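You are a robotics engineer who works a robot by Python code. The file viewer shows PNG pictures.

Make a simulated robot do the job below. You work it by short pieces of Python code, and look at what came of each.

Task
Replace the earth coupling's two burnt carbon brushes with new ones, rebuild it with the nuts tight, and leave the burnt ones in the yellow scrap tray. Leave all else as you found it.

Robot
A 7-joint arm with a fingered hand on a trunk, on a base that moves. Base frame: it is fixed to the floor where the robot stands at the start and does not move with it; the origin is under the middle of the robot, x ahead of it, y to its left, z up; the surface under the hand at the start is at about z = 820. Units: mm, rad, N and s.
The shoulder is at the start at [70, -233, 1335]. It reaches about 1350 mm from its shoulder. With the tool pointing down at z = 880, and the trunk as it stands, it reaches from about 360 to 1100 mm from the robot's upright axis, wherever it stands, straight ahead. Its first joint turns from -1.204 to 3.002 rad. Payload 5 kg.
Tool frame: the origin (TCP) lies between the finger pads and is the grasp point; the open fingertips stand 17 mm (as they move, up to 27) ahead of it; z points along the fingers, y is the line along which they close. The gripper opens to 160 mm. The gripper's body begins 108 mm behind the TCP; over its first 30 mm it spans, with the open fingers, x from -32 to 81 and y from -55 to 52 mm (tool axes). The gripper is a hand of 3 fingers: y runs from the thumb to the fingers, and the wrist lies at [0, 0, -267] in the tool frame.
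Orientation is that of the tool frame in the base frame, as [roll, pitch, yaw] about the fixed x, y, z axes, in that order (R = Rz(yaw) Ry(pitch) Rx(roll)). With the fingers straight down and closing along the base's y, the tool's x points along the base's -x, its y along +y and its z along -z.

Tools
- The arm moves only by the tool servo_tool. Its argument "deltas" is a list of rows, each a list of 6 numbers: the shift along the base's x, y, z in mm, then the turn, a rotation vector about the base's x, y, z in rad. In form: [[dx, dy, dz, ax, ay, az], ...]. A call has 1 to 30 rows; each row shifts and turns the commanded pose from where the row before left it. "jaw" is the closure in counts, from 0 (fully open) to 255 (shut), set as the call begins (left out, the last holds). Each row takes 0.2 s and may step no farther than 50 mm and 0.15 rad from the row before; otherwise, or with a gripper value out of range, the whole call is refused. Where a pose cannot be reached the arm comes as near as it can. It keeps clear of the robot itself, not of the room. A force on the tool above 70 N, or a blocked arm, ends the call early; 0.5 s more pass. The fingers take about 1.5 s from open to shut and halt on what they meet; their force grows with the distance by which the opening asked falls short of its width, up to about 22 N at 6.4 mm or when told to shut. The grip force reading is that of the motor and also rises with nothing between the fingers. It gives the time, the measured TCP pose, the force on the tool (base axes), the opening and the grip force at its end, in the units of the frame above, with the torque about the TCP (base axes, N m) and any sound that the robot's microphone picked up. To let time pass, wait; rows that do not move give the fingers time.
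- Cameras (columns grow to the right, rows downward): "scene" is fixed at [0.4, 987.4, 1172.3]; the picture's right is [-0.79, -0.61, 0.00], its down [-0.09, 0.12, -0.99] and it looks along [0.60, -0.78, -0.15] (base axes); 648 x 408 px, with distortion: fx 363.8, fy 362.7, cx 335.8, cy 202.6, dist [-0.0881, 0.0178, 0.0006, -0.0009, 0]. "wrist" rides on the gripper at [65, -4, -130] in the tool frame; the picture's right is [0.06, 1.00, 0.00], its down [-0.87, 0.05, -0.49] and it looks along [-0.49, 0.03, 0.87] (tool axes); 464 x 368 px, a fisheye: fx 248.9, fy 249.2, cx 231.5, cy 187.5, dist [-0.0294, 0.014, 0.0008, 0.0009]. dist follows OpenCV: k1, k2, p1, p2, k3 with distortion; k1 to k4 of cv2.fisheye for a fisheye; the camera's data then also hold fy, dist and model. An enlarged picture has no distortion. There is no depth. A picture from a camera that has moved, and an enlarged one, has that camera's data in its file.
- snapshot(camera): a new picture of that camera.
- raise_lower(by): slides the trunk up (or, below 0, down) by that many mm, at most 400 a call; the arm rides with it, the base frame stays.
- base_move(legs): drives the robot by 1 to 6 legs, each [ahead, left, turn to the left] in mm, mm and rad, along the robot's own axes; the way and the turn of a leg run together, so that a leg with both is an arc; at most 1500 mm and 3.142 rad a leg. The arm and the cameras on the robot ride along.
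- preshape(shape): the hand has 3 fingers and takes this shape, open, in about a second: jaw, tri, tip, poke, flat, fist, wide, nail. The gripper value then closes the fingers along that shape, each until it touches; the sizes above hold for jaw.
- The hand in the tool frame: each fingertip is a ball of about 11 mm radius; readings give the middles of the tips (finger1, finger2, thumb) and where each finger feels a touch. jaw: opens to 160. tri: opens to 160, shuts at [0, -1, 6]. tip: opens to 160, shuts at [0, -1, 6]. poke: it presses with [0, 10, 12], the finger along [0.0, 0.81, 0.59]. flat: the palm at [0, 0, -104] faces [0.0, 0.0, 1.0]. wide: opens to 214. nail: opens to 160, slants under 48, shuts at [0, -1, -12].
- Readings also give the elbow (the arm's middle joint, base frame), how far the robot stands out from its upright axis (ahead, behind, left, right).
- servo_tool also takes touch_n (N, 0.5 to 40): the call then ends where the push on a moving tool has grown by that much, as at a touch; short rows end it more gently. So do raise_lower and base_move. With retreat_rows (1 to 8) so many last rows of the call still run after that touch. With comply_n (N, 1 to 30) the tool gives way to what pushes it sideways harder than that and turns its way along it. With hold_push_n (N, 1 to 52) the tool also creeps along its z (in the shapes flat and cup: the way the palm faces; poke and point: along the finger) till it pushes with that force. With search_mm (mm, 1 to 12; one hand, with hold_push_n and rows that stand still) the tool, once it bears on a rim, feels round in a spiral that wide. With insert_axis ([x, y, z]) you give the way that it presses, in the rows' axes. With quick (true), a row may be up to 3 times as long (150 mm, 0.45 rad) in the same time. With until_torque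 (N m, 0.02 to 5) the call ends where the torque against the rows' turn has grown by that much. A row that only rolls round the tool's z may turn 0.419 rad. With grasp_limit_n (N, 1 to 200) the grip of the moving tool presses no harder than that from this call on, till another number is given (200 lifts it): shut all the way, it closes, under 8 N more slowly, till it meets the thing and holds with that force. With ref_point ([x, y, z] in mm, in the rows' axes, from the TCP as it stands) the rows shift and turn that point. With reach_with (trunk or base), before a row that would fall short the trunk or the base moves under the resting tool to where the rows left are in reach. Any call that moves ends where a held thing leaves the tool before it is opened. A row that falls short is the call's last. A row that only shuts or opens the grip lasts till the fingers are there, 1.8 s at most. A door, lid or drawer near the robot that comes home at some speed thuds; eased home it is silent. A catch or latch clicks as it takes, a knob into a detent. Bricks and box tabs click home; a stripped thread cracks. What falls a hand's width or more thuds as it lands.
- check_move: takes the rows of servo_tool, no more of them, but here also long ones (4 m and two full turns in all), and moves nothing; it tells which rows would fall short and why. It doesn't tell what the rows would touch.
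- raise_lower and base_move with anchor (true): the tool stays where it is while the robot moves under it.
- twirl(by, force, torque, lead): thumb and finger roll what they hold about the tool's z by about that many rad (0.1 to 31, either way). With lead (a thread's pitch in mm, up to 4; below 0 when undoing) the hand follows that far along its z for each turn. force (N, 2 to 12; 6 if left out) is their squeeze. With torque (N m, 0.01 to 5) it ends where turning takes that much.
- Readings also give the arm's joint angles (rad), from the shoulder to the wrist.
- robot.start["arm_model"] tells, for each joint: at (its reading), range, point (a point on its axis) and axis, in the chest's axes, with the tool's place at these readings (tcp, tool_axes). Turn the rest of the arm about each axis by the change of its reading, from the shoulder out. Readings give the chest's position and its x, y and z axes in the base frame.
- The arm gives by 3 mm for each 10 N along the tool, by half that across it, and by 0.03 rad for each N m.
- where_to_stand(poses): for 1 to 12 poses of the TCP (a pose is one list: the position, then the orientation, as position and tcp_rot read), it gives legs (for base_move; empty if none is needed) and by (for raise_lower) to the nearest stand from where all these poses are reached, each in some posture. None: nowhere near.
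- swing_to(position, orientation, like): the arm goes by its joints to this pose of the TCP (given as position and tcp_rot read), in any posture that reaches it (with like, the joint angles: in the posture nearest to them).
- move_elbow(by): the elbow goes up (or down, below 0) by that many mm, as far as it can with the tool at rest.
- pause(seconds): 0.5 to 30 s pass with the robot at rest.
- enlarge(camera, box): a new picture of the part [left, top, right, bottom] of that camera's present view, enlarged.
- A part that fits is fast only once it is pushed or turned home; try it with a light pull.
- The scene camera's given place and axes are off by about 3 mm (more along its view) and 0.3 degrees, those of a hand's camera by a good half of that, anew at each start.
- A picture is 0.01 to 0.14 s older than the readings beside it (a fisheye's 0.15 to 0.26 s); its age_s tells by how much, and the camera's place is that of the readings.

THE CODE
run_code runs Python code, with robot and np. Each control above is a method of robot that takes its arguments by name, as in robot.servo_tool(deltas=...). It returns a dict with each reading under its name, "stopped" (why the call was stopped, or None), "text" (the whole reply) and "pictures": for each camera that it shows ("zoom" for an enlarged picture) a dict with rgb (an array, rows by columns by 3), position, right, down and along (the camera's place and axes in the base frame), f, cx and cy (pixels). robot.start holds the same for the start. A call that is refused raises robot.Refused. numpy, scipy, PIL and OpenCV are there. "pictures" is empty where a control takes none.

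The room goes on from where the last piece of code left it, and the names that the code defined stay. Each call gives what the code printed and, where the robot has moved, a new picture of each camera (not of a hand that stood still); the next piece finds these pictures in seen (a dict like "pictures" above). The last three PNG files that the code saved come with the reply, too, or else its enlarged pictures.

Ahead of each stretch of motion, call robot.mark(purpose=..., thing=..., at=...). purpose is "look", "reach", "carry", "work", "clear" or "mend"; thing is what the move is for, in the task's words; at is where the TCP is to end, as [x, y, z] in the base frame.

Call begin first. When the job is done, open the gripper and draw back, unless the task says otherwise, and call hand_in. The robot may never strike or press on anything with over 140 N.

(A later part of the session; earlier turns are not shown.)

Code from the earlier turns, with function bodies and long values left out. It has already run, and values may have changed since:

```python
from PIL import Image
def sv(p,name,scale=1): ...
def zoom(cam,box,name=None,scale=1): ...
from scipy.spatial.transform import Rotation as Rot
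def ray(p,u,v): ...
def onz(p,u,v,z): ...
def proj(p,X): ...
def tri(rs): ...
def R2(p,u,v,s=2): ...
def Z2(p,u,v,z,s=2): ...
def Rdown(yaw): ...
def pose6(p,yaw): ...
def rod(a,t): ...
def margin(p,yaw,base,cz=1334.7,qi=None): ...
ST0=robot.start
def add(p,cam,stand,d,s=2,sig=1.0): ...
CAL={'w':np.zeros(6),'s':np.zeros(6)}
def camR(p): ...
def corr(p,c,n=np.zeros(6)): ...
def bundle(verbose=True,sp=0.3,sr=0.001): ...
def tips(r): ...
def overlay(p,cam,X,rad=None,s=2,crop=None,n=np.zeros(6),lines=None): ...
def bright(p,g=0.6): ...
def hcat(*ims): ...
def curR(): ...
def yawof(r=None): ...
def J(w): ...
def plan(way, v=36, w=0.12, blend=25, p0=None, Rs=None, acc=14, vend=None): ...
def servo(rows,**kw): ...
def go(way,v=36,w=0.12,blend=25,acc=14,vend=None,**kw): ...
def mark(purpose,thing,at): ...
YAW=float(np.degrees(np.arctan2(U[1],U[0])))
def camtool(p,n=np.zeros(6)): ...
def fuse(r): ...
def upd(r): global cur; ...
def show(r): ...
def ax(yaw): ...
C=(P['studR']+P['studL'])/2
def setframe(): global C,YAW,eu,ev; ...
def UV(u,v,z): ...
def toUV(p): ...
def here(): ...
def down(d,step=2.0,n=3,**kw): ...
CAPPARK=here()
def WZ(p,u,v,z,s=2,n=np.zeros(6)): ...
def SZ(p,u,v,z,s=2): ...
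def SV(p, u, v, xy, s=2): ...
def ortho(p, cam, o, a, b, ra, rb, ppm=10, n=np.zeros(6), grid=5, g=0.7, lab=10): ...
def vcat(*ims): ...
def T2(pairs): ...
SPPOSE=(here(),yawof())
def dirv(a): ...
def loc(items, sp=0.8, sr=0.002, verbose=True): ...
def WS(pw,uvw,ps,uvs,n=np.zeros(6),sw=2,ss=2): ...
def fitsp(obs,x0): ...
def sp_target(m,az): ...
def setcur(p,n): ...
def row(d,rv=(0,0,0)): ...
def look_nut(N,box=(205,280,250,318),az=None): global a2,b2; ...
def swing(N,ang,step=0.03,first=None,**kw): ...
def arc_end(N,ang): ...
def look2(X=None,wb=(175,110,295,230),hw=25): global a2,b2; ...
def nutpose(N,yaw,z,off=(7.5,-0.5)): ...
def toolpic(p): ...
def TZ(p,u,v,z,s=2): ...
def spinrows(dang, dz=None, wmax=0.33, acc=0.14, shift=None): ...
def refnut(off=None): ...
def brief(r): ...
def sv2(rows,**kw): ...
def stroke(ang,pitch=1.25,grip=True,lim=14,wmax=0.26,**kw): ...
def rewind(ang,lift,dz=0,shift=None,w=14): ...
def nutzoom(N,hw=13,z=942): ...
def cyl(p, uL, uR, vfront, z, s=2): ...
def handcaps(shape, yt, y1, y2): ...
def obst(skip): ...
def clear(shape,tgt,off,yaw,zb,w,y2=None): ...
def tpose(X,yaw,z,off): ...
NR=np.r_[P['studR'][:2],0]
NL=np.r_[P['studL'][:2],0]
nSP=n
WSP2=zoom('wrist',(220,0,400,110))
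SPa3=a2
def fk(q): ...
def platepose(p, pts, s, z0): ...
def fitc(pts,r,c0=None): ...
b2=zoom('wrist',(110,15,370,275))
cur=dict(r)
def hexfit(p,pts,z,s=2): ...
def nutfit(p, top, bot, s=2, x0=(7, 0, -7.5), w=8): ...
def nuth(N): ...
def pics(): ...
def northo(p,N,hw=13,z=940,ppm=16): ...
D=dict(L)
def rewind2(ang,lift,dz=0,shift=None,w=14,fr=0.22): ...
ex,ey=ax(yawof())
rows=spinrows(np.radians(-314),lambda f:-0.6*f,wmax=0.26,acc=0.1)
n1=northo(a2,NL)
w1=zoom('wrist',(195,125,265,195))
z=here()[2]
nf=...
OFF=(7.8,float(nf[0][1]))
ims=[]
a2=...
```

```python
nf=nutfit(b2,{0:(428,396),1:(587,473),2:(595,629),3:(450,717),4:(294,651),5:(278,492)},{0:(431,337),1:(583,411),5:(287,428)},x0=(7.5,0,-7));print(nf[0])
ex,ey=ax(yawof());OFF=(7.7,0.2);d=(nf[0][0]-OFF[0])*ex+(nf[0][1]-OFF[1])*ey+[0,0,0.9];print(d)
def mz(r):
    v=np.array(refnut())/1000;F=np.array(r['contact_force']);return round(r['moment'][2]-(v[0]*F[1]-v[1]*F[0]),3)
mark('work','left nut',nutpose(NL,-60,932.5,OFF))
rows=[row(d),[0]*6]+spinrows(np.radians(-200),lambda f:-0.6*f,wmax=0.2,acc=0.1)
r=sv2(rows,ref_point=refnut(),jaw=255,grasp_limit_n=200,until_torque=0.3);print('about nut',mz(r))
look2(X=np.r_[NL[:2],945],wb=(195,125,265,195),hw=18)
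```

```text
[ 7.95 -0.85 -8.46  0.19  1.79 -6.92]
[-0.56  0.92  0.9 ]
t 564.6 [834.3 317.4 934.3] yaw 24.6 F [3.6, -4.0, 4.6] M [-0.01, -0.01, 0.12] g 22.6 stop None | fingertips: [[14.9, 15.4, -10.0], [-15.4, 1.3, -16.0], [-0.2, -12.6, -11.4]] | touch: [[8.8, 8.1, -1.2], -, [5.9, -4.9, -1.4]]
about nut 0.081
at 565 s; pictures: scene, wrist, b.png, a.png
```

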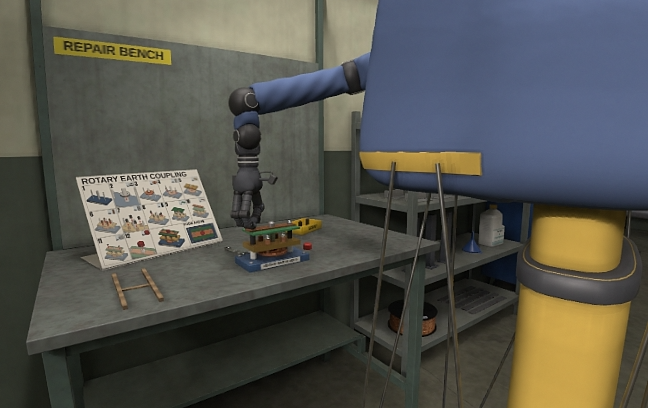

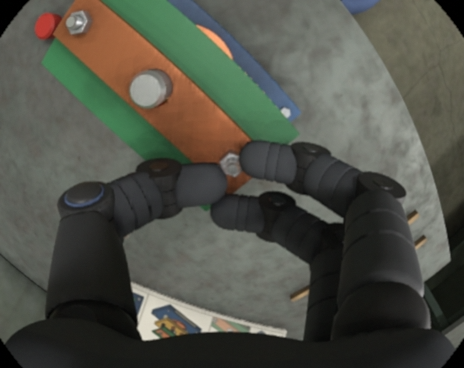

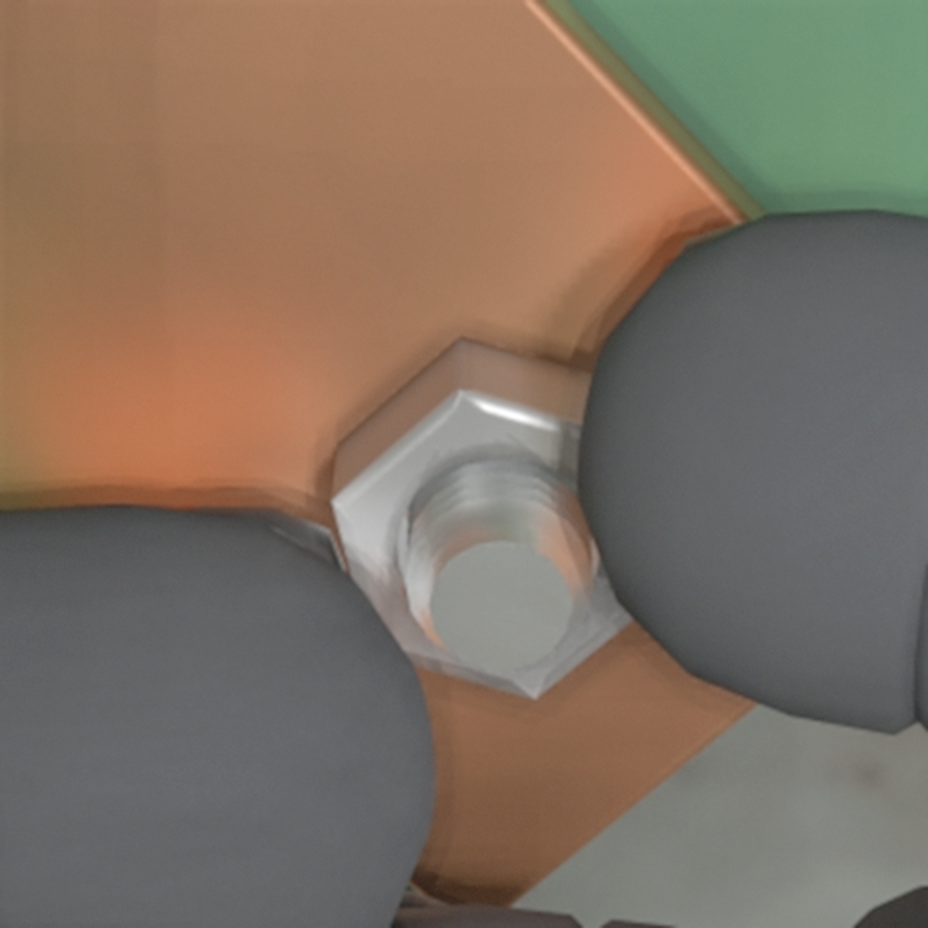

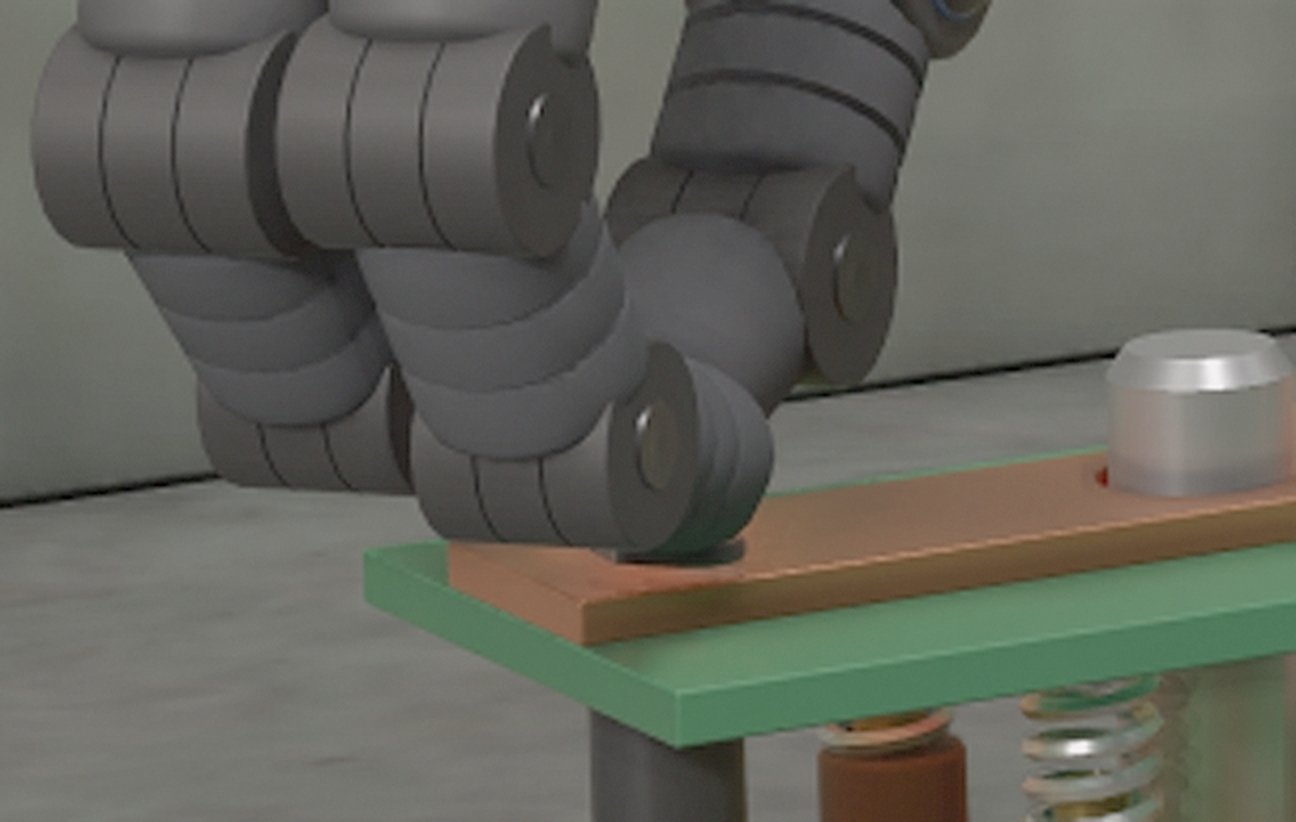

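```python
log=[]
def nip(ang,lim=0.15):
    F=np.array(cur['contact_force']);sh=np.clip(F*[0.15,0.15,0.1],-0.9,0.9)
    rows=spinrows(np.radians(ang),None,wmax=0.11,acc=0.06,shift=sh)
    r=sv2(rows,ref_point=refnut(),until_torque=lim);w=zoom('wrist',(205,135,255,185));log.append((yawof(),mz(r),w));print('about nut',mz(r));return r
r=nip(-50)
if not r['stopped'] and log[-1][1]<0.19: r=nip(-20)
hcat(*[Image.fromarray(bright(l[2])['rgb']) for l in log]).save('c.png')
a2=zoom('scene',[233,217,269,240]);hcat(northo(a2,NL),northo(D['SH2'],NL)).save('a.png')
```

```text
t 566.8 [833.9 310.7 934.6] yaw -25.4 F [-0.9, -4.8, 2.1] M [0.02, 0.02, 0.17] g 22.3 stop None | fingertips: [[14.9, 15.4, -10.0], [-15.4, 1.3, -16.0], [-0.2, -12.6, -11.4]] | touch: [[8.8, 7.3, 0.0], -, [6.4, -4.8, -0.8]]
about nut 0.134
t 568.1 [831.3 309.2 934.8] yaw -45.1 F [-2.0, -1.3, -1.1] M [0.04, -0.05, 0.18] g 22.3 stop None | fingertips: [[14.9, 15.4, -10.0], [-15.4, 1.3, -16.0], [-0.2, -12.6, -11.4]] | touch: [[9.0, 7.9, 0.5], -, [6.8, -5.2, -1.4]]
about nut 0.162
at 568 s; pictures: scene, wrist, c.png, a.png
```

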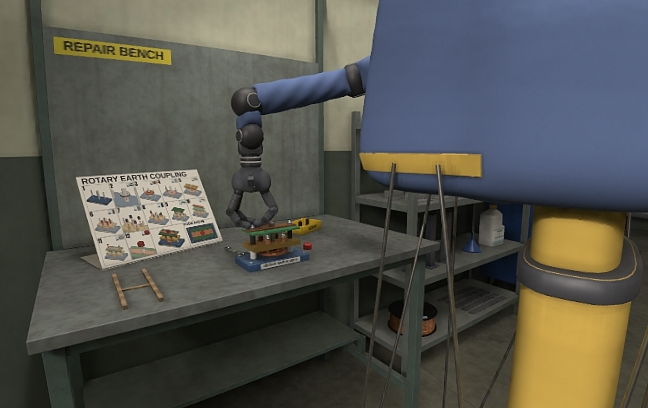

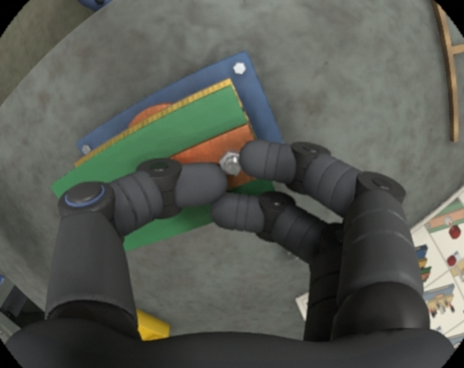

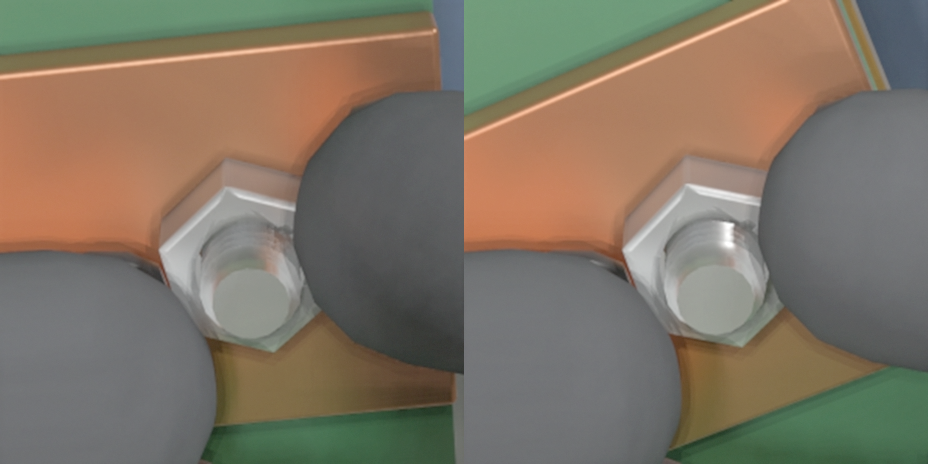

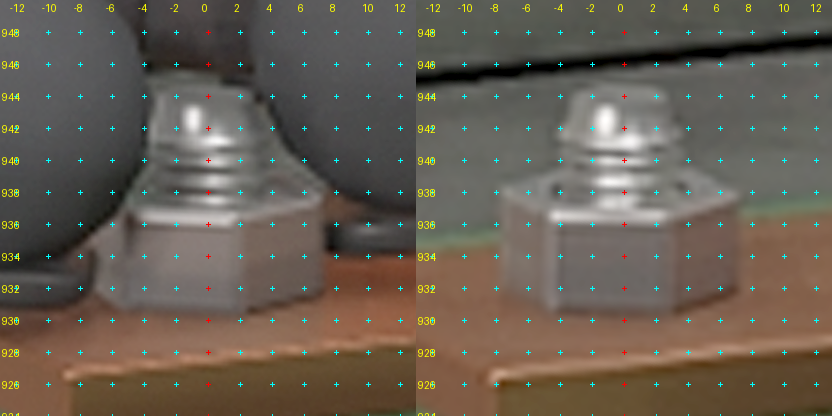

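```python
r=nip(-20,0.12)
print([l for l in r['text'].split('\n') if l.startswith('joints')])
if not r['stopped'] and np.linalg.norm(r['contact_force'][:2])<8 and log[-1][1]<0.26: r=nip(-18,0.12)
hcat(*[Image.fromarray(bright(l[2])['rgb']) for l in log[1:]]).save('c.png')
a2=zoom('scene',[233,217,269,240]);hcat(northo(a2,NL),northo(D['SH2'],NL)).save('a.png')
```

```text
t 569.4 [828.2 308.2 934.6] yaw -65.1 F [-2.7, 1.0, 0.9] M [0.02, 0.01, 0.17] g 21.6 stop None | fingertips: [[14.9, 15.4, -10.0], [-15.4, 1.3, -16.0], [-0.2, -12.6, -11.4]] | touch: [[8.9, 8.3, 0.3], -, [5.7, -5.3, -1.3]]
about nut 0.154
["joints allow a turn about the tool's z of: [0.524, -5.76]"]
t 570.7 [826.2 308.8 934. ] yaw -83.0 F [2.6, -1.0, 0.3] M [0.05, -0.04, 0.13] g 21.7 stop None | fingertips: [[14.9, 15.4, -10.0], [-15.4, 0.0, -16.0], [-0.2, -12.6, -11.4]] | touch: [[9.4, 8.2, -0.7], -, [5.5, -4.8, -1.0]]
about nut 0.149
at 571 s; pictures: scene, wrist, c.png, a.png
```

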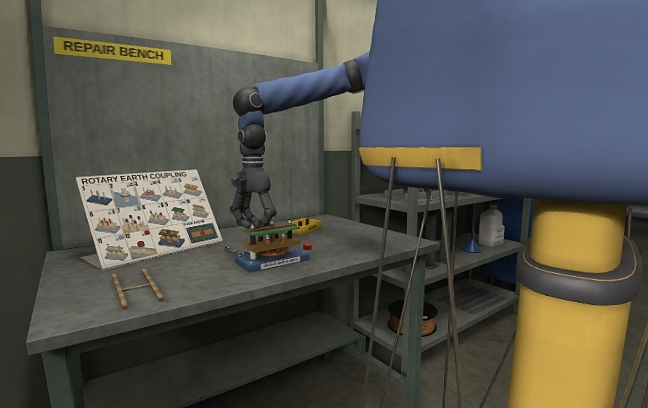

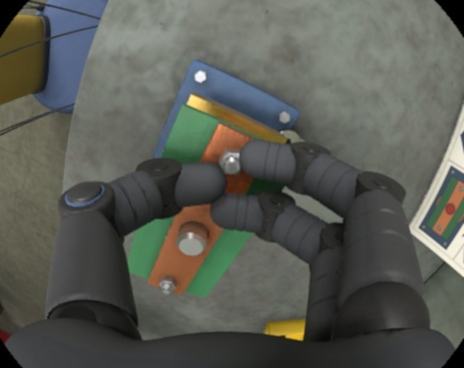

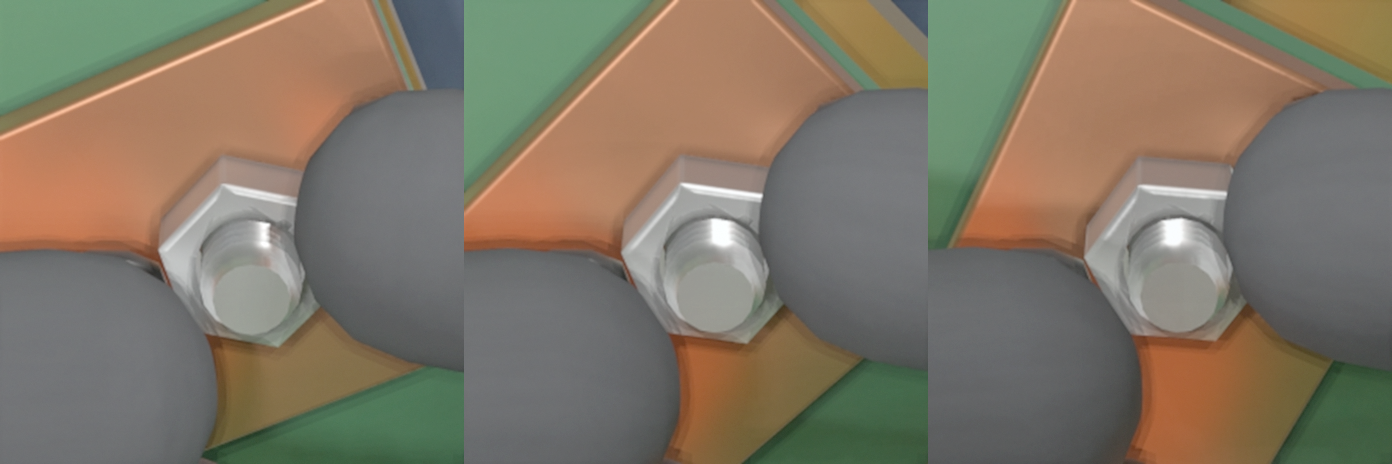

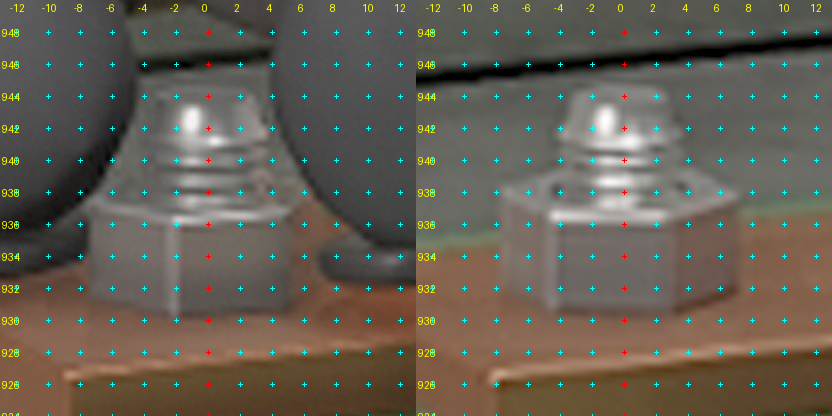

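```python
X,e=WS(WSP2,(679,432),SPa3,(186,581),n=nSP);print('ring top',X,e,toUV(X))
for nm,(u,v),z in [('ring',(679,432),829),('13',(222,641),846),('jaw',(118,697),850),('tipA',(66,696),850),('tipB',(100,751),850),('sh1',(400,529),837),('sh2',(420,580),837)]:
    Y=WZ(WSP2,u,v,z,n=nSP);print(nm,np.round(Y,1),np.round(toUV(Y),1))
X2,e=WS(WSP2,(222,641),SPa3,(376,638),n=nSP);print('13',X2,e,toUV(X2))
X3,e=WS(WSP2,(410,556),SPa3,(290,614),n=nSP);print('name',X3,e,toUV(X3))
print(SPPOSE)
s=zoom('scene',[216,236,256,262]);sv(bright(s),'a.png',2);SPs=s
```

```text
ring top [1027.57  264.96  828.76] [0.59, 0.59] [ 66.64 207.64 828.76]
ring [1027.8  265.4  829. ] [ 67.2 207.8 829. ]
13 [911.2 299.2 846. ] [ 68.4  86.4 846. ]
jaw [882.2 305.6 850. ] [ 66.8  56.7 850. ]
tipA [871.6 314.3 850. ] [ 72.3  44.1 850. ]
tipB [870.6 297.9 850. ] [ 56.2  47.6 850. ]
sh1 [961.4 291.3 837. ] [ 74.3 136.8 837. ]
sh2 [960.6 278.  837. ] [ 61.2 139.6 837. ]
13 [911.25 298.38 843.36] [0.59, 0.59] [ 67.62  86.62 843.36]
name [960.72 284.19 836.83] [0.3, 0.3] [ 67.23 138.08 836.83]
(array([1016.78, -274.88,  822.35]), 162.4674914689968)
at 571 s; pictures: a.png
```

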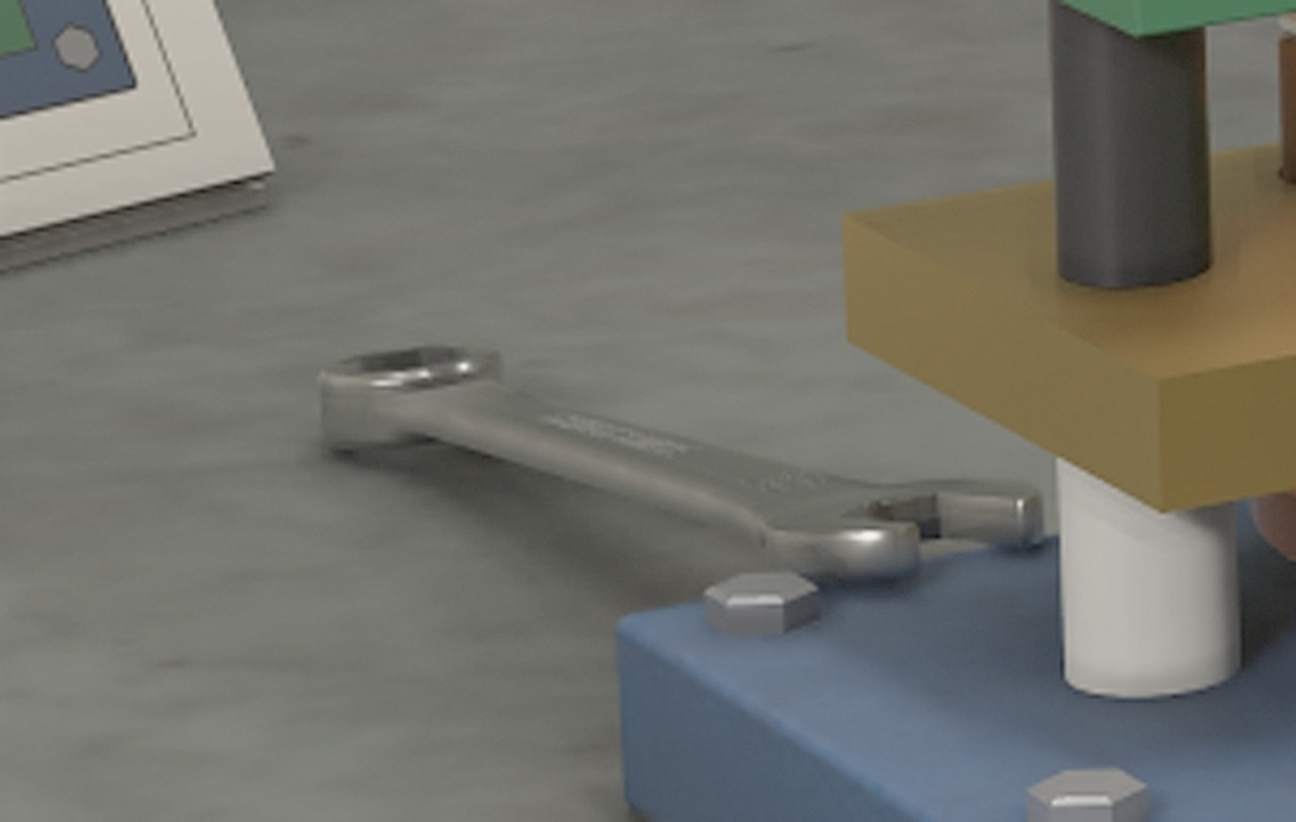

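```python
p=here();mark('clear','left nut',p+[0,0,50])
sv2([[0]*6,row([0,0,4]),row([0,0,12]),row([0,0,20]),row([0,0,16])],jaw=J(16))
ywS=163.9;exS,eyS=ax(ywS);RS=Rot.from_rotvec(np.radians(7.3)*np.cross([0,0,1],exS))*Rdown(ywS);zS=RS.apply([0,0,1])
GS=UV(67.3,123.3,836.5);TS=GS-5.7*zS+0.5*eyS;H=TS-38*zS;print(TS,H)
mark('mend','spanner',TS)
r=robot.preshape(shape='jaw');cur=dict(r)
p=here();y0=yawof()
way=[(np.r_[p[:2]*0.6+H[:2]*0.4,992],y0+(ywS-y0)*0.4),(np.r_[p[:2]*0.15+H[:2]*0.85,985],y0+(ywS-y0)*0.8),(H-50*zS,RS),(H,RS)]
rows=plan(way,v=30,w=0.33,blend=20,acc=10,vend=7);c=robot.check_move(deltas=rows)['text'];print(len(rows),c)
if c.startswith('every'):
    r=servo(rows,quick=True,jaw=J(30))
    b2=zoom('wrist',(110,0,370,260));sv(bright(b2),'b.png',2)
    a2=zoom('scene',[206,230,266,268]);sv(bright(a2),'a.png',2)
```

```text
t 573.0 [826.3 306.9 986.7] yaw -83.0 F [0.5, 0.0, 0.2] M [-0.01, 0.0, -0.01] g 0.1 stop None | fingertips: [[14.9, 18.1, -11.6], [-15.1, 17.8, -12.3], [0.5, -19.1, -12.8]]
[947.06 287.55 842.15] [951.7  286.21 879.85]
18 every row is in reach
fingertips at the last pose, as now bent (base frame): [[941.0, 199.0, 872.0], [912.0, 207.0, 875.0], [977.0, 375.0, 876.0]]
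t 578.2 pos [951.73, 287.86, 881.83] (read [953.1, 288.2, 881.9] cam [951.1 287.7 881.8] ) yaw 163.5 rot [-3.1394, 0.1267] F [0.4, 0.3, 0.3] M [-0.01, 0.01, -0.04] w 30.0 g 0.0 stop None
   fingertips: [[14.4, 25.2, 5.5], [-15.0, 24.5, 5.6], [0.6, -27.3, 4.0]] | joint angles: [1.684, 0.288, -2.239, 1.473, -0.955, 0.286, -1.655] | joints allow a turn about the tool's z of: [4.887, -1.396]
at 578 s; pictures: scene, wrist, b.png, a.png
```

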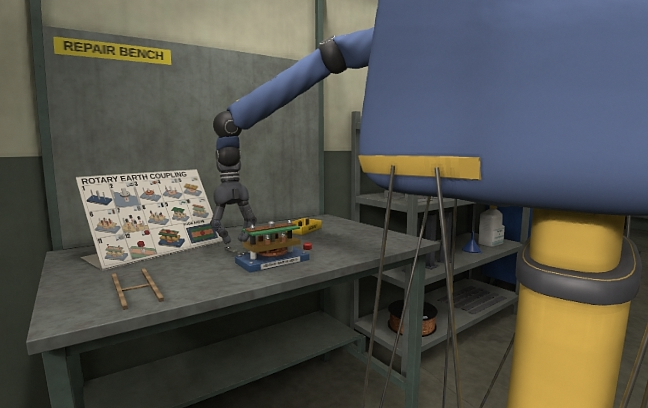

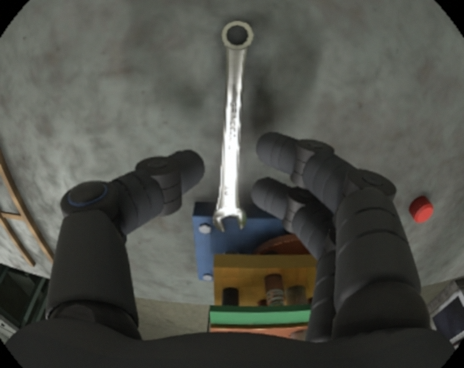

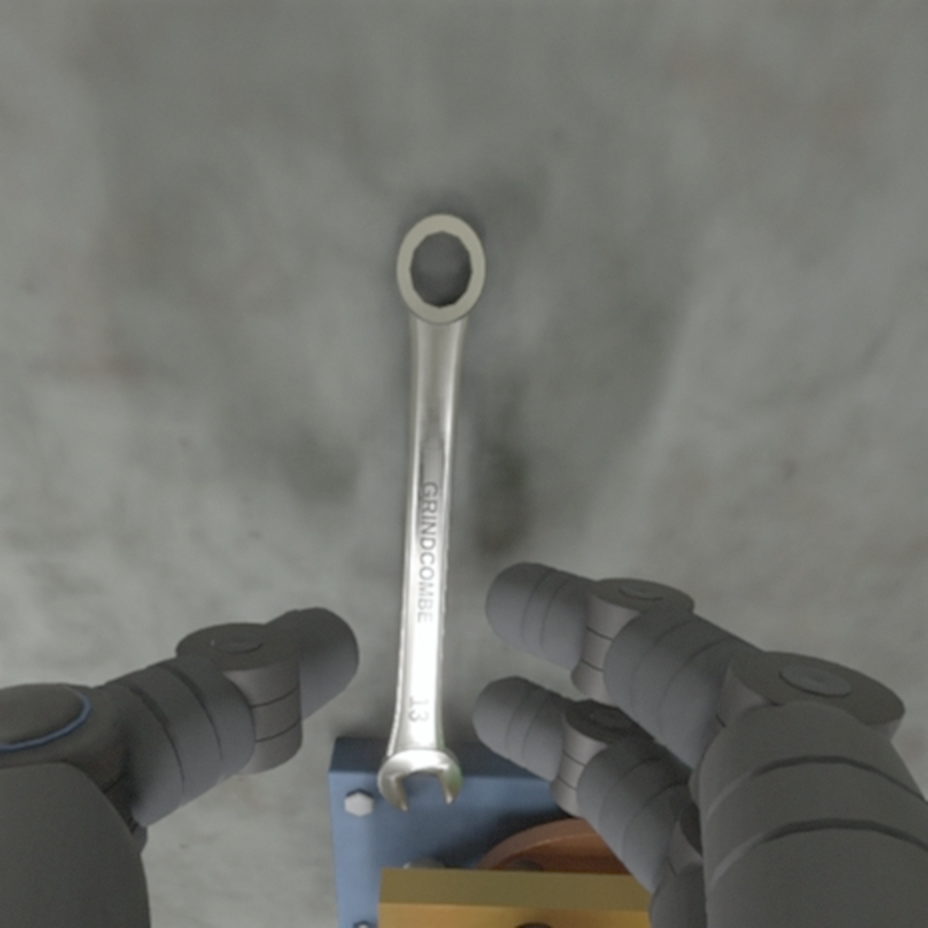

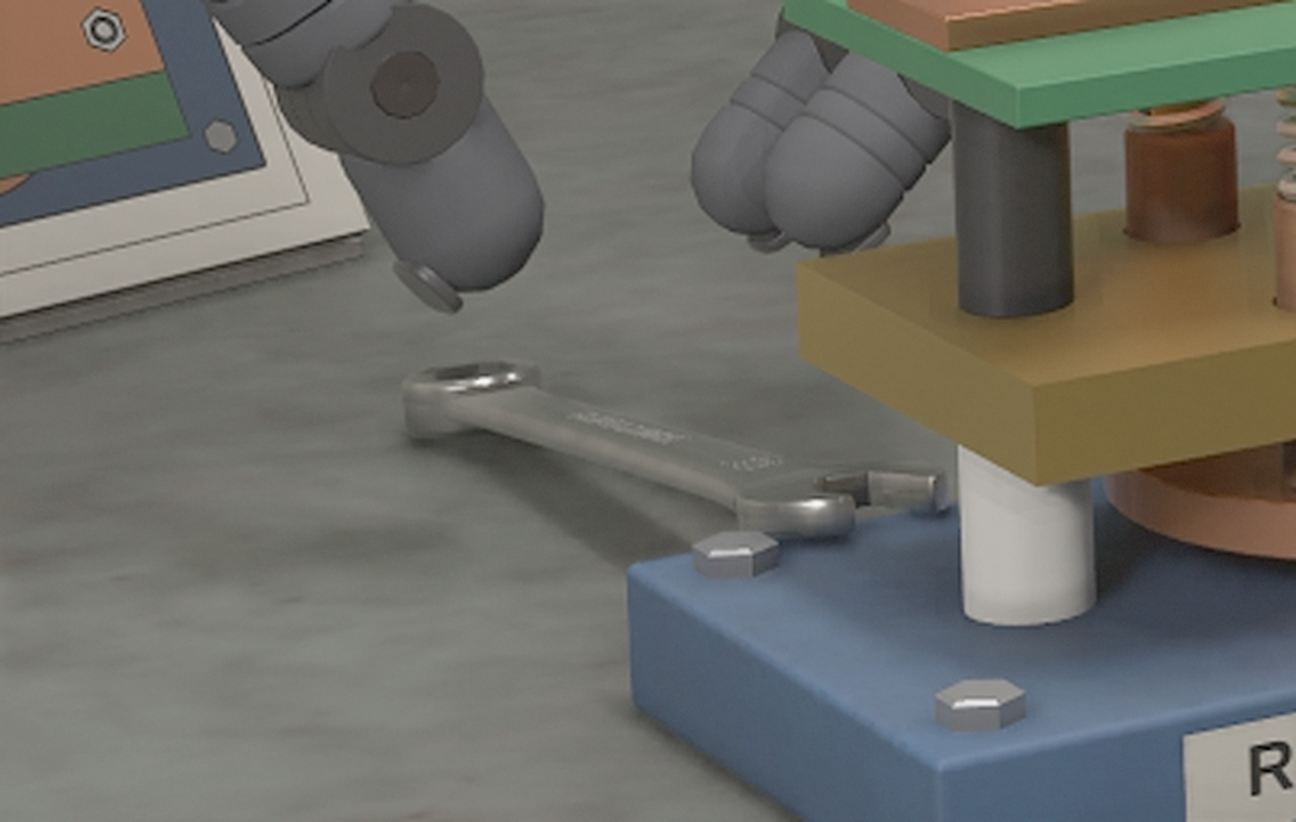

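```python
zr=zoom('wrist',(215,12,261,58));zj=zoom('wrist',(207,197,253,243))
hcat(Image.fromarray(zr['rgb']),Image.fromarray(zj['rgb'])).resize((1392,696),Image.LANCZOS).save('c.png')
for nm,(u,v),z in [('ring',(441,269),41),('shL',(407,560),43.5),('shR',(449,560),43.5),('13',(419,710),43.5),('jaw',(424,790),42)]: print(nm,TZ(b2,u,v,z))
X,e=WS(b2,(441,269),a2,(472,378));print(X,e,curR().inv().apply(X-here()))
X,e=WS(b2,(419,710),a2,(753,463));print(X,e,curR().inv().apply(X-here()))
X,e=WS(b2,(427,552),a2,(628,427));print(X,e,curR().inv().apply(X-here()))
```

```text
ring [83.06  0.44 41.  ]
shL [12.92 -4.35 43.5 ]
shR [13.66  7.96 43.5 ]
13 [-37.85   2.    43.5 ]
jaw [-70.13   5.6   42.  ]
[1025.24  265.71  828.72] [0.32, 0.32] [82.87  0.46 42.98]
[909.72 298.56 843.34] [0.58, 0.58] [-38.11   1.76  43.65]
[960.36 283.83 836.29] [0.16, 0.16] [15.1   1.51 43.98]
at 578 s; pictures: c.png
```

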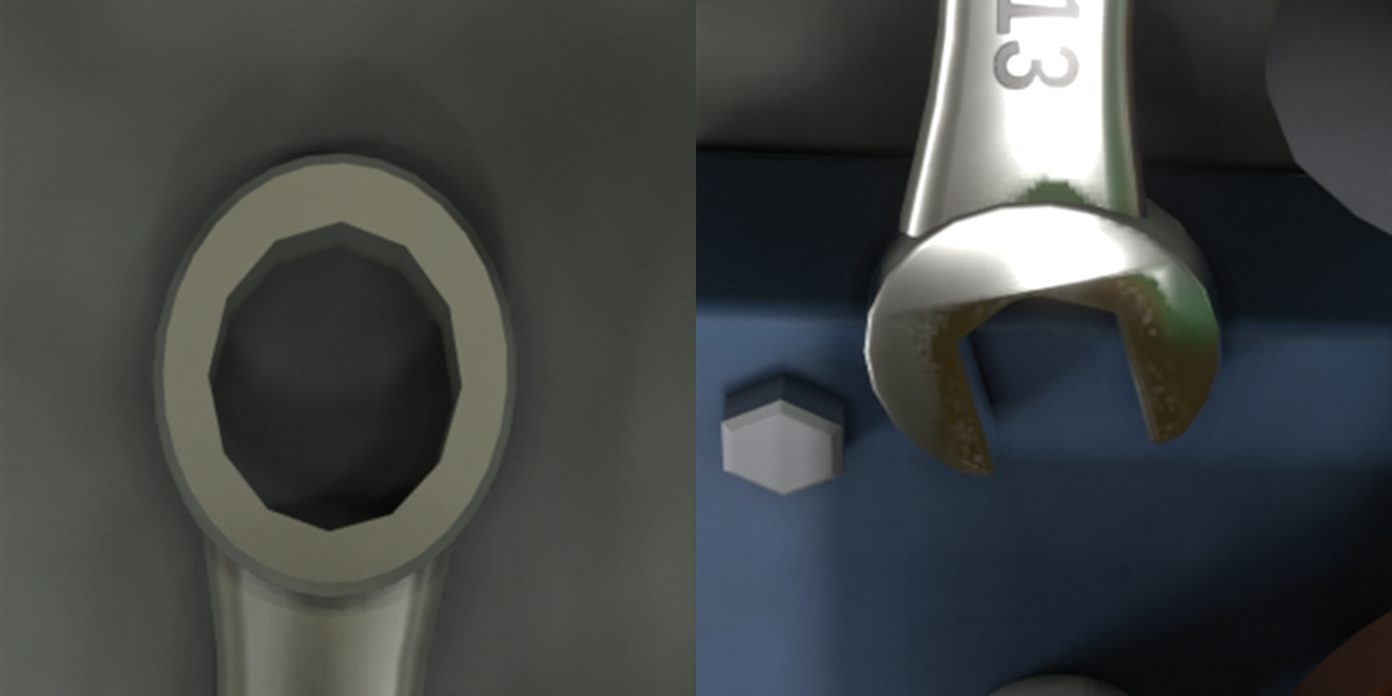

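```python
pts=[(342,221),(405,245),(449,306),(462,384),(442,461),(392,515),(329,531),(268,510),(222,453),(208,376),(226,297),(277,239)]
X=np.array([TZ(zr,u,v,42.5,1.5)[:2] for u,v in pts]);c=X.mean(0);print(c,np.round(np.linalg.norm(X-c,axis=1),2),np.round(np.degrees(np.arctan2(*(X-c).T[::-1])),1))
print('outer',np.linalg.norm(TZ(zr,154,372,43,1.5)-TZ(zr,516,386,43,1.5)))
J4=np.array([TZ(zj,u-696,v,42.8,1.5)[:2] for u,v in [(958,343),(993,470),(1115,310),(1153,440),(1030,293)]]);print(np.round(J4,1))
dj=(J4[1]-J4[0]+J4[3]-J4[2]);dj/=np.linalg.norm(dj);nj=np.array([dj[1],-dj[0]]);print('dir',np.degrees(np.arctan2(dj[1],dj[0])),'gap',(J4[2]-J4[0])@nj,(J4[3]-J4[1])@nj)
```

```text
[82.9  0.5] [7.63 7.64 7.61 7.62 7.69 7.67 7.62 7.67 7.73 7.63 7.66 7.63] [  -1.2   28.2   58.3   88.   118.1  148.7  178.6 -151.7 -121.4  -91.9
  -61.6  -30.7]
outer 21.796189767599074
[[-67.1  -3. ]
 [-80.5   0.6]
 [-62.9   9.9]
 [-76.4  14.1]
 [-61.6   2.8]]
dir 163.87502695356352 gap 13.511894019748603 14.112338877529083
at 578 s; pictures: none, as the robot has not moved
```

```python
def zat(N):
    u,v=proj(corr(ST0['pictures']['scene'],CAL['s']),N+[0,0,938])[0]
    return zoom('scene',[u-16,v-10,u+16,v+10])
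ZR1=zat(NR);ZL1=zat(NL)
allp=[(k,p) for k,p in pics() if abs(p['position'][1]-987.4)<5 and p['f']>1500]
for N,nm in((NR,'R'),(NL,'L')):
    print(nm,[(k,round(p['f'])) for k,p in allp if 30<proj(corr(p,CAL['s']),np.r_[N[:2],936])[0][0]<618 and 40<proj(corr(p,CAL['s']),np.r_[N[:2],936])[0][1]<370])
def nor(p,N): 
    q=corr(p,CAL['s']);d=N+[0,0,936]-q['position'];d[2]=0;d/=np.linalg.norm(d);rt=np.array([d[1],-d[0],0])
    return ortho(p,'s',N,rt,[0,0,1],(-10,10),(926,946),30,grid=1,lab=1)
vcat(hcat(nor(D['S5'],NR),nor(ZR1,NR)),hcat(nor(D['SH2'],NL),nor(ZL1,NL))).save('c.png')
```

```text
R [('S0', 2375), ('S1', 2472), ('OBS[0][0]', 2375), ('OBS[1][0]', 2375), ('OBS[2][0]', 2375), ('OBS[3][0]', 2375), ('OBS[4][0]', 2375), ('OBS[5][0]', 2375), ('OBS[6][0]', 2375), ('OBS[7][0]', 2375), ('OBS[8][0]', 2375), ('OBS[9][0]', 2375), ('OBS[37][0]', 2375), ('OBS[38][0]', 2375), ('OBS[39][0]', 2375), ('OBS[40][0]', 2375), ('OBS[41][0]', 2375), ('OBS[42][0]', 2375), ('OBS[61][0]', 2472), ('OBS[62][0]', 2472), ('OBS[115][0]', 4166), ('OBS[116][0]', 4166), ('OBS[117][0]', 4166), ('OBS[118][0]', 4166), ('OBS[119][0]', 4166), ('SH2', 2386), ('S5', 4490), ('SOPEN', 2590), ('S6', 4166), ('FRHa', 2898), ('HOLEa', 3896), ('PINFRa', 4681), ('SPa3', 2582), ('PLa', 3240), ('L[0][1]', 2375), ('L[1][1]', 2472), ('L[2][1]', 4166), ('L[3][1]', 2386), ('L[4][1]', 4490), ('L[5][1]', 5107), ('L[6][1]', 2590), ('L[7][1]', 3240), ('L[8][1]', 2898), ('L[9][1]', 3896), ('L[10][1]', 4681), ('L[11][1]', 2582), ('D.S0', 2375), ('D.S1', 2472), ('D.OBS[115][0]', 4166), ('D.SH2', 2386), ('D.S5', 4490), ('D.a2', 5107), ('D.SOPEN', 2590), ('D.s', 3240), ('D.FRHa', 2898), ('D.HOLEa', 3896), ('D.PINFRa', 4681), ('D.SPa3', 2582), ('ZR1', 5107)]
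L [('S0', 2375), ('OBS[0][0]', 2375), ('OBS[1][0]', 2375), ('OBS[2][0]', 2375), ('OBS[3][0]', 2375), ('OBS[4][0]', 2375), ('OBS[5][0]', 2375), ('OBS[6][0]', 2375), ('OBS[7][0]', 2375), ('OBS[8][0]', 2375), ('OBS[9][0]', 2375), ('OBS[37][0]', 2375), ('OBS[38][0]', 2375), ('OBS[39][0]', 2375), ('OBS[40][0]', 2375), ('OBS[41][0]', 2375), ('OBS[42][0]', 2375), ('OBS[115][0]', 4166), ('OBS[116][0]', 4166), ('OBS[117][0]', 4166), ('OBS[118][0]', 4166), ('OBS[119][0]', 4166), ('SOPEN', 2590), ('S6', 4166), ('FRHa', 2898), ('SPa3', 2582), ('HOLEa2', 3878), ('PLa', 3240), ('L[0][1]', 2375), ('L[2][1]', 4166), ('L[6][1]', 2590), ('L[7][1]', 3240), ('L[8][1]', 2898), ('L[11][1]', 2582), ('D.S0', 2375), ('D.OBS[115][0]', 4166), ('D.SOPEN', 2590), ('D.s', 3240), ('D.FRHa', 2898), ('D.SPa3', 2582), ('ZL1', 5107)]
at 578 s; pictures: c.png
```

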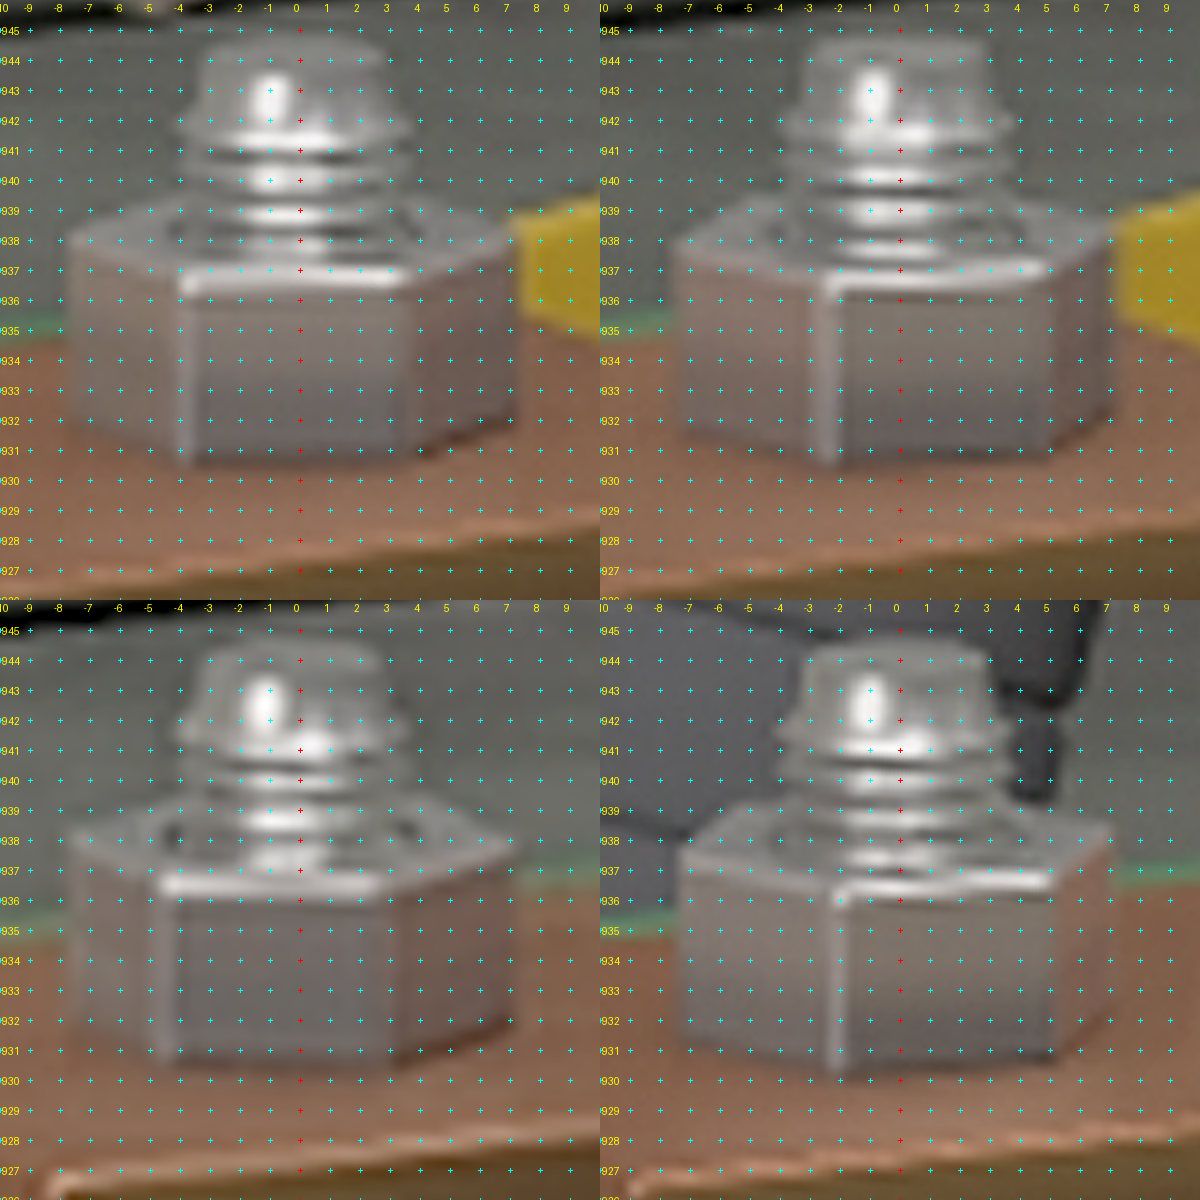

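```python
Rc=curR();ex,ey,ez=Rc.as_matrix().T
R2=Rot.from_rotvec([0,0,np.radians(0.6)])*Rc
p=here();T=p+2.2*ey+40.2*ez
mark('reach','spanner',T)
r=go([(p+2.2*ey+12*ez,R2),(T,R2)],v=9,blend=4,acc=4,vend=2,touch_n=3,jaw=J(26))
b2=zoom('wrist',(110,10,370,270));sv(bright(b2),'b.png',2)
a2=zoom('scene',[213,240,253,265]);sv(bright(a2),'a.png',2)
```

```text
t 580.5 pos [946.45, 287.13, 841.25] (read [947.4, 285.4, 841.0] cam [946.  287.9 841.4] ) yaw 164.4 rot [-3.1387, 0.1272] F [0.0, 0.0, 0.9] M [0.01, -0.03, 0.03] w 25.4 g 0.0 stop None
   fingertips: [[15.8, 22.8, 5.5], [-14.3, 23.4, 6.3], [-0.1, -24.6, 5.1]] | touch: [[20.3, 21.2, 17.9], -, -] | joint angles: [1.604, 0.295, -2.197, 1.433, -0.977, 0.234, -1.712] | joints allow a turn about the tool's z of: [4.887, -1.396]
at 581 s; pictures: scene, wrist, b.png, a.png
```

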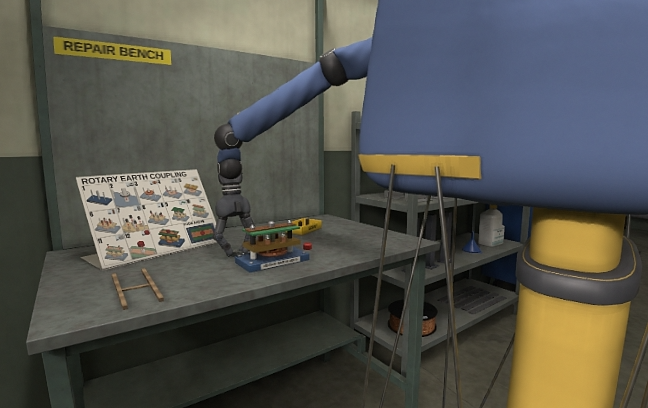

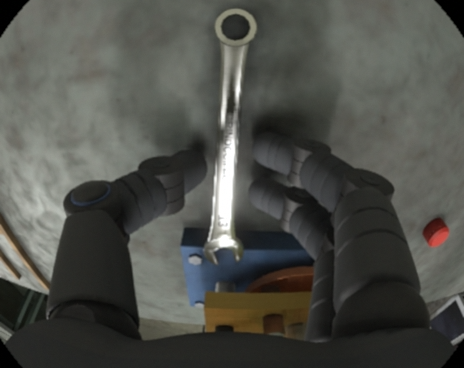

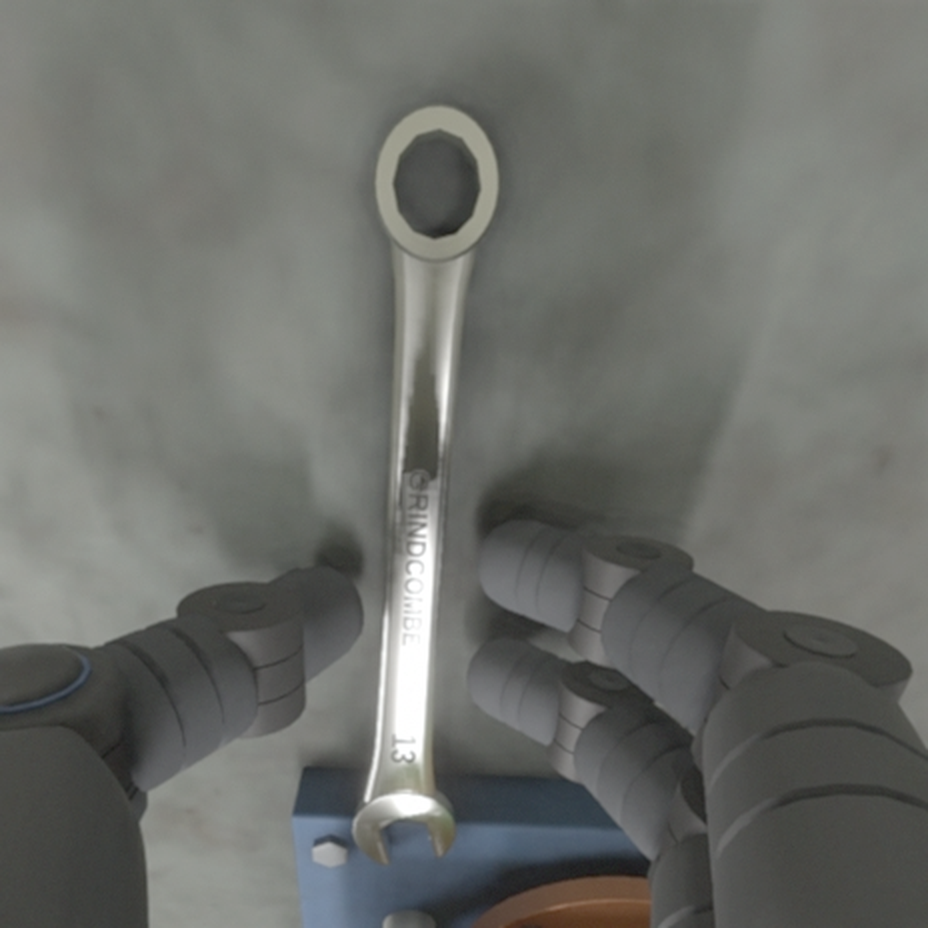

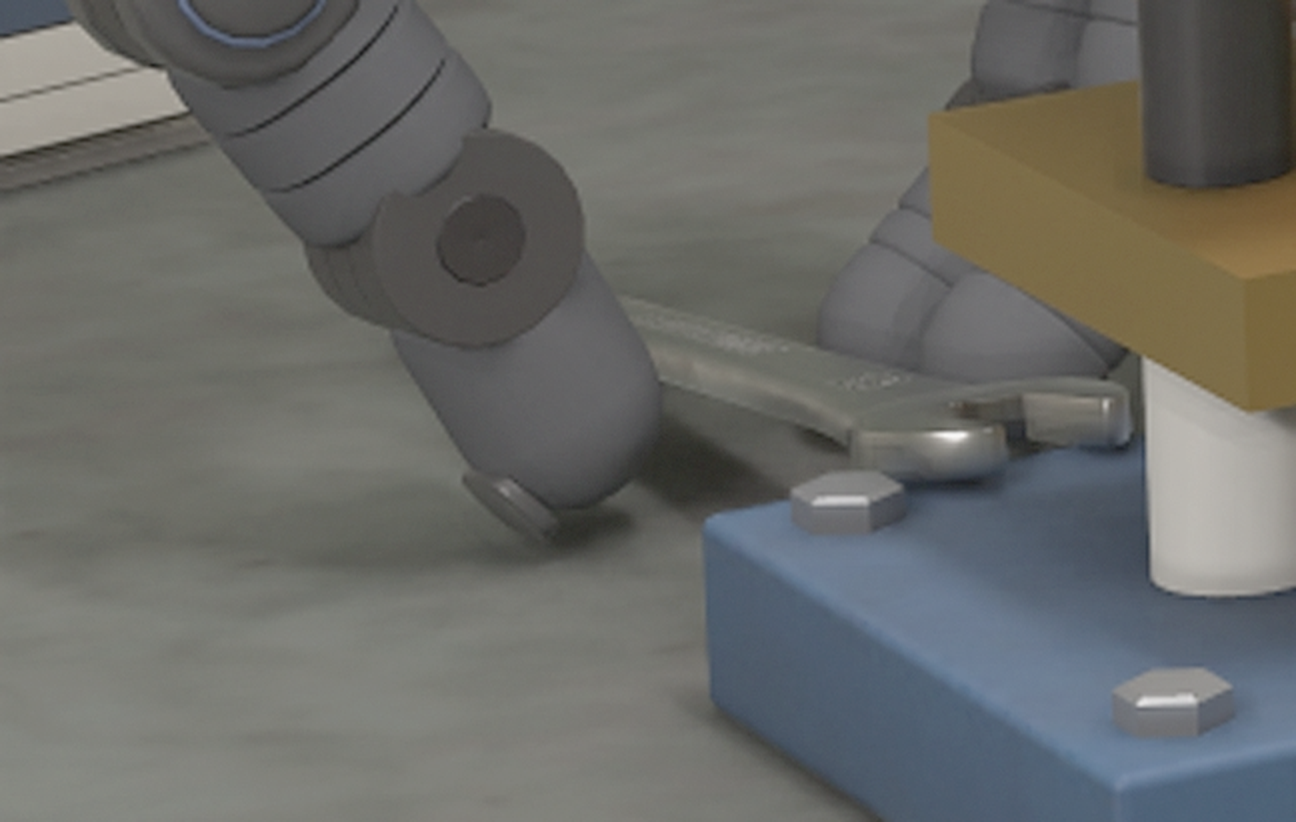

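```python
print(here(), yawof(), cur.keys() if isinstance(cur,dict) else type(cur))
print(NL,NR,C,YAW,SPPOSE,CAPPARK)
w=robot.snapshot(camera='wrist'); s=robot.snapshot(camera='scene')
print(w['text'])
```

```text
[946.45 287.13 841.25] 164.3983592385877 dict_keys(['stopped', 'text', 'time_s', 'position', 'tcp_rot', 'contact_force', 'moment', 'width', 'grip_force', 'shape', 'fingertips', 'touch', 'joint angles', 'elbow', "joints allow a turn about the tool's z of", 'trunk travel left (down, up)', 'robot x, y, heading', 'stands out', 'chest position', 'chest axes', 'pictures', 'read', 'cam', 'wp'])
[826.32 316.26   0.  ] [793.01 196.72   0.  ] [809.67 256.49 944.11] 74.43153945663127 (array([1016.78, -274.88,  822.35]), 162.4674914689968) [822.53  82.59 821.93]
taken
at 581 s; pictures: none, as the robot has not moved
```

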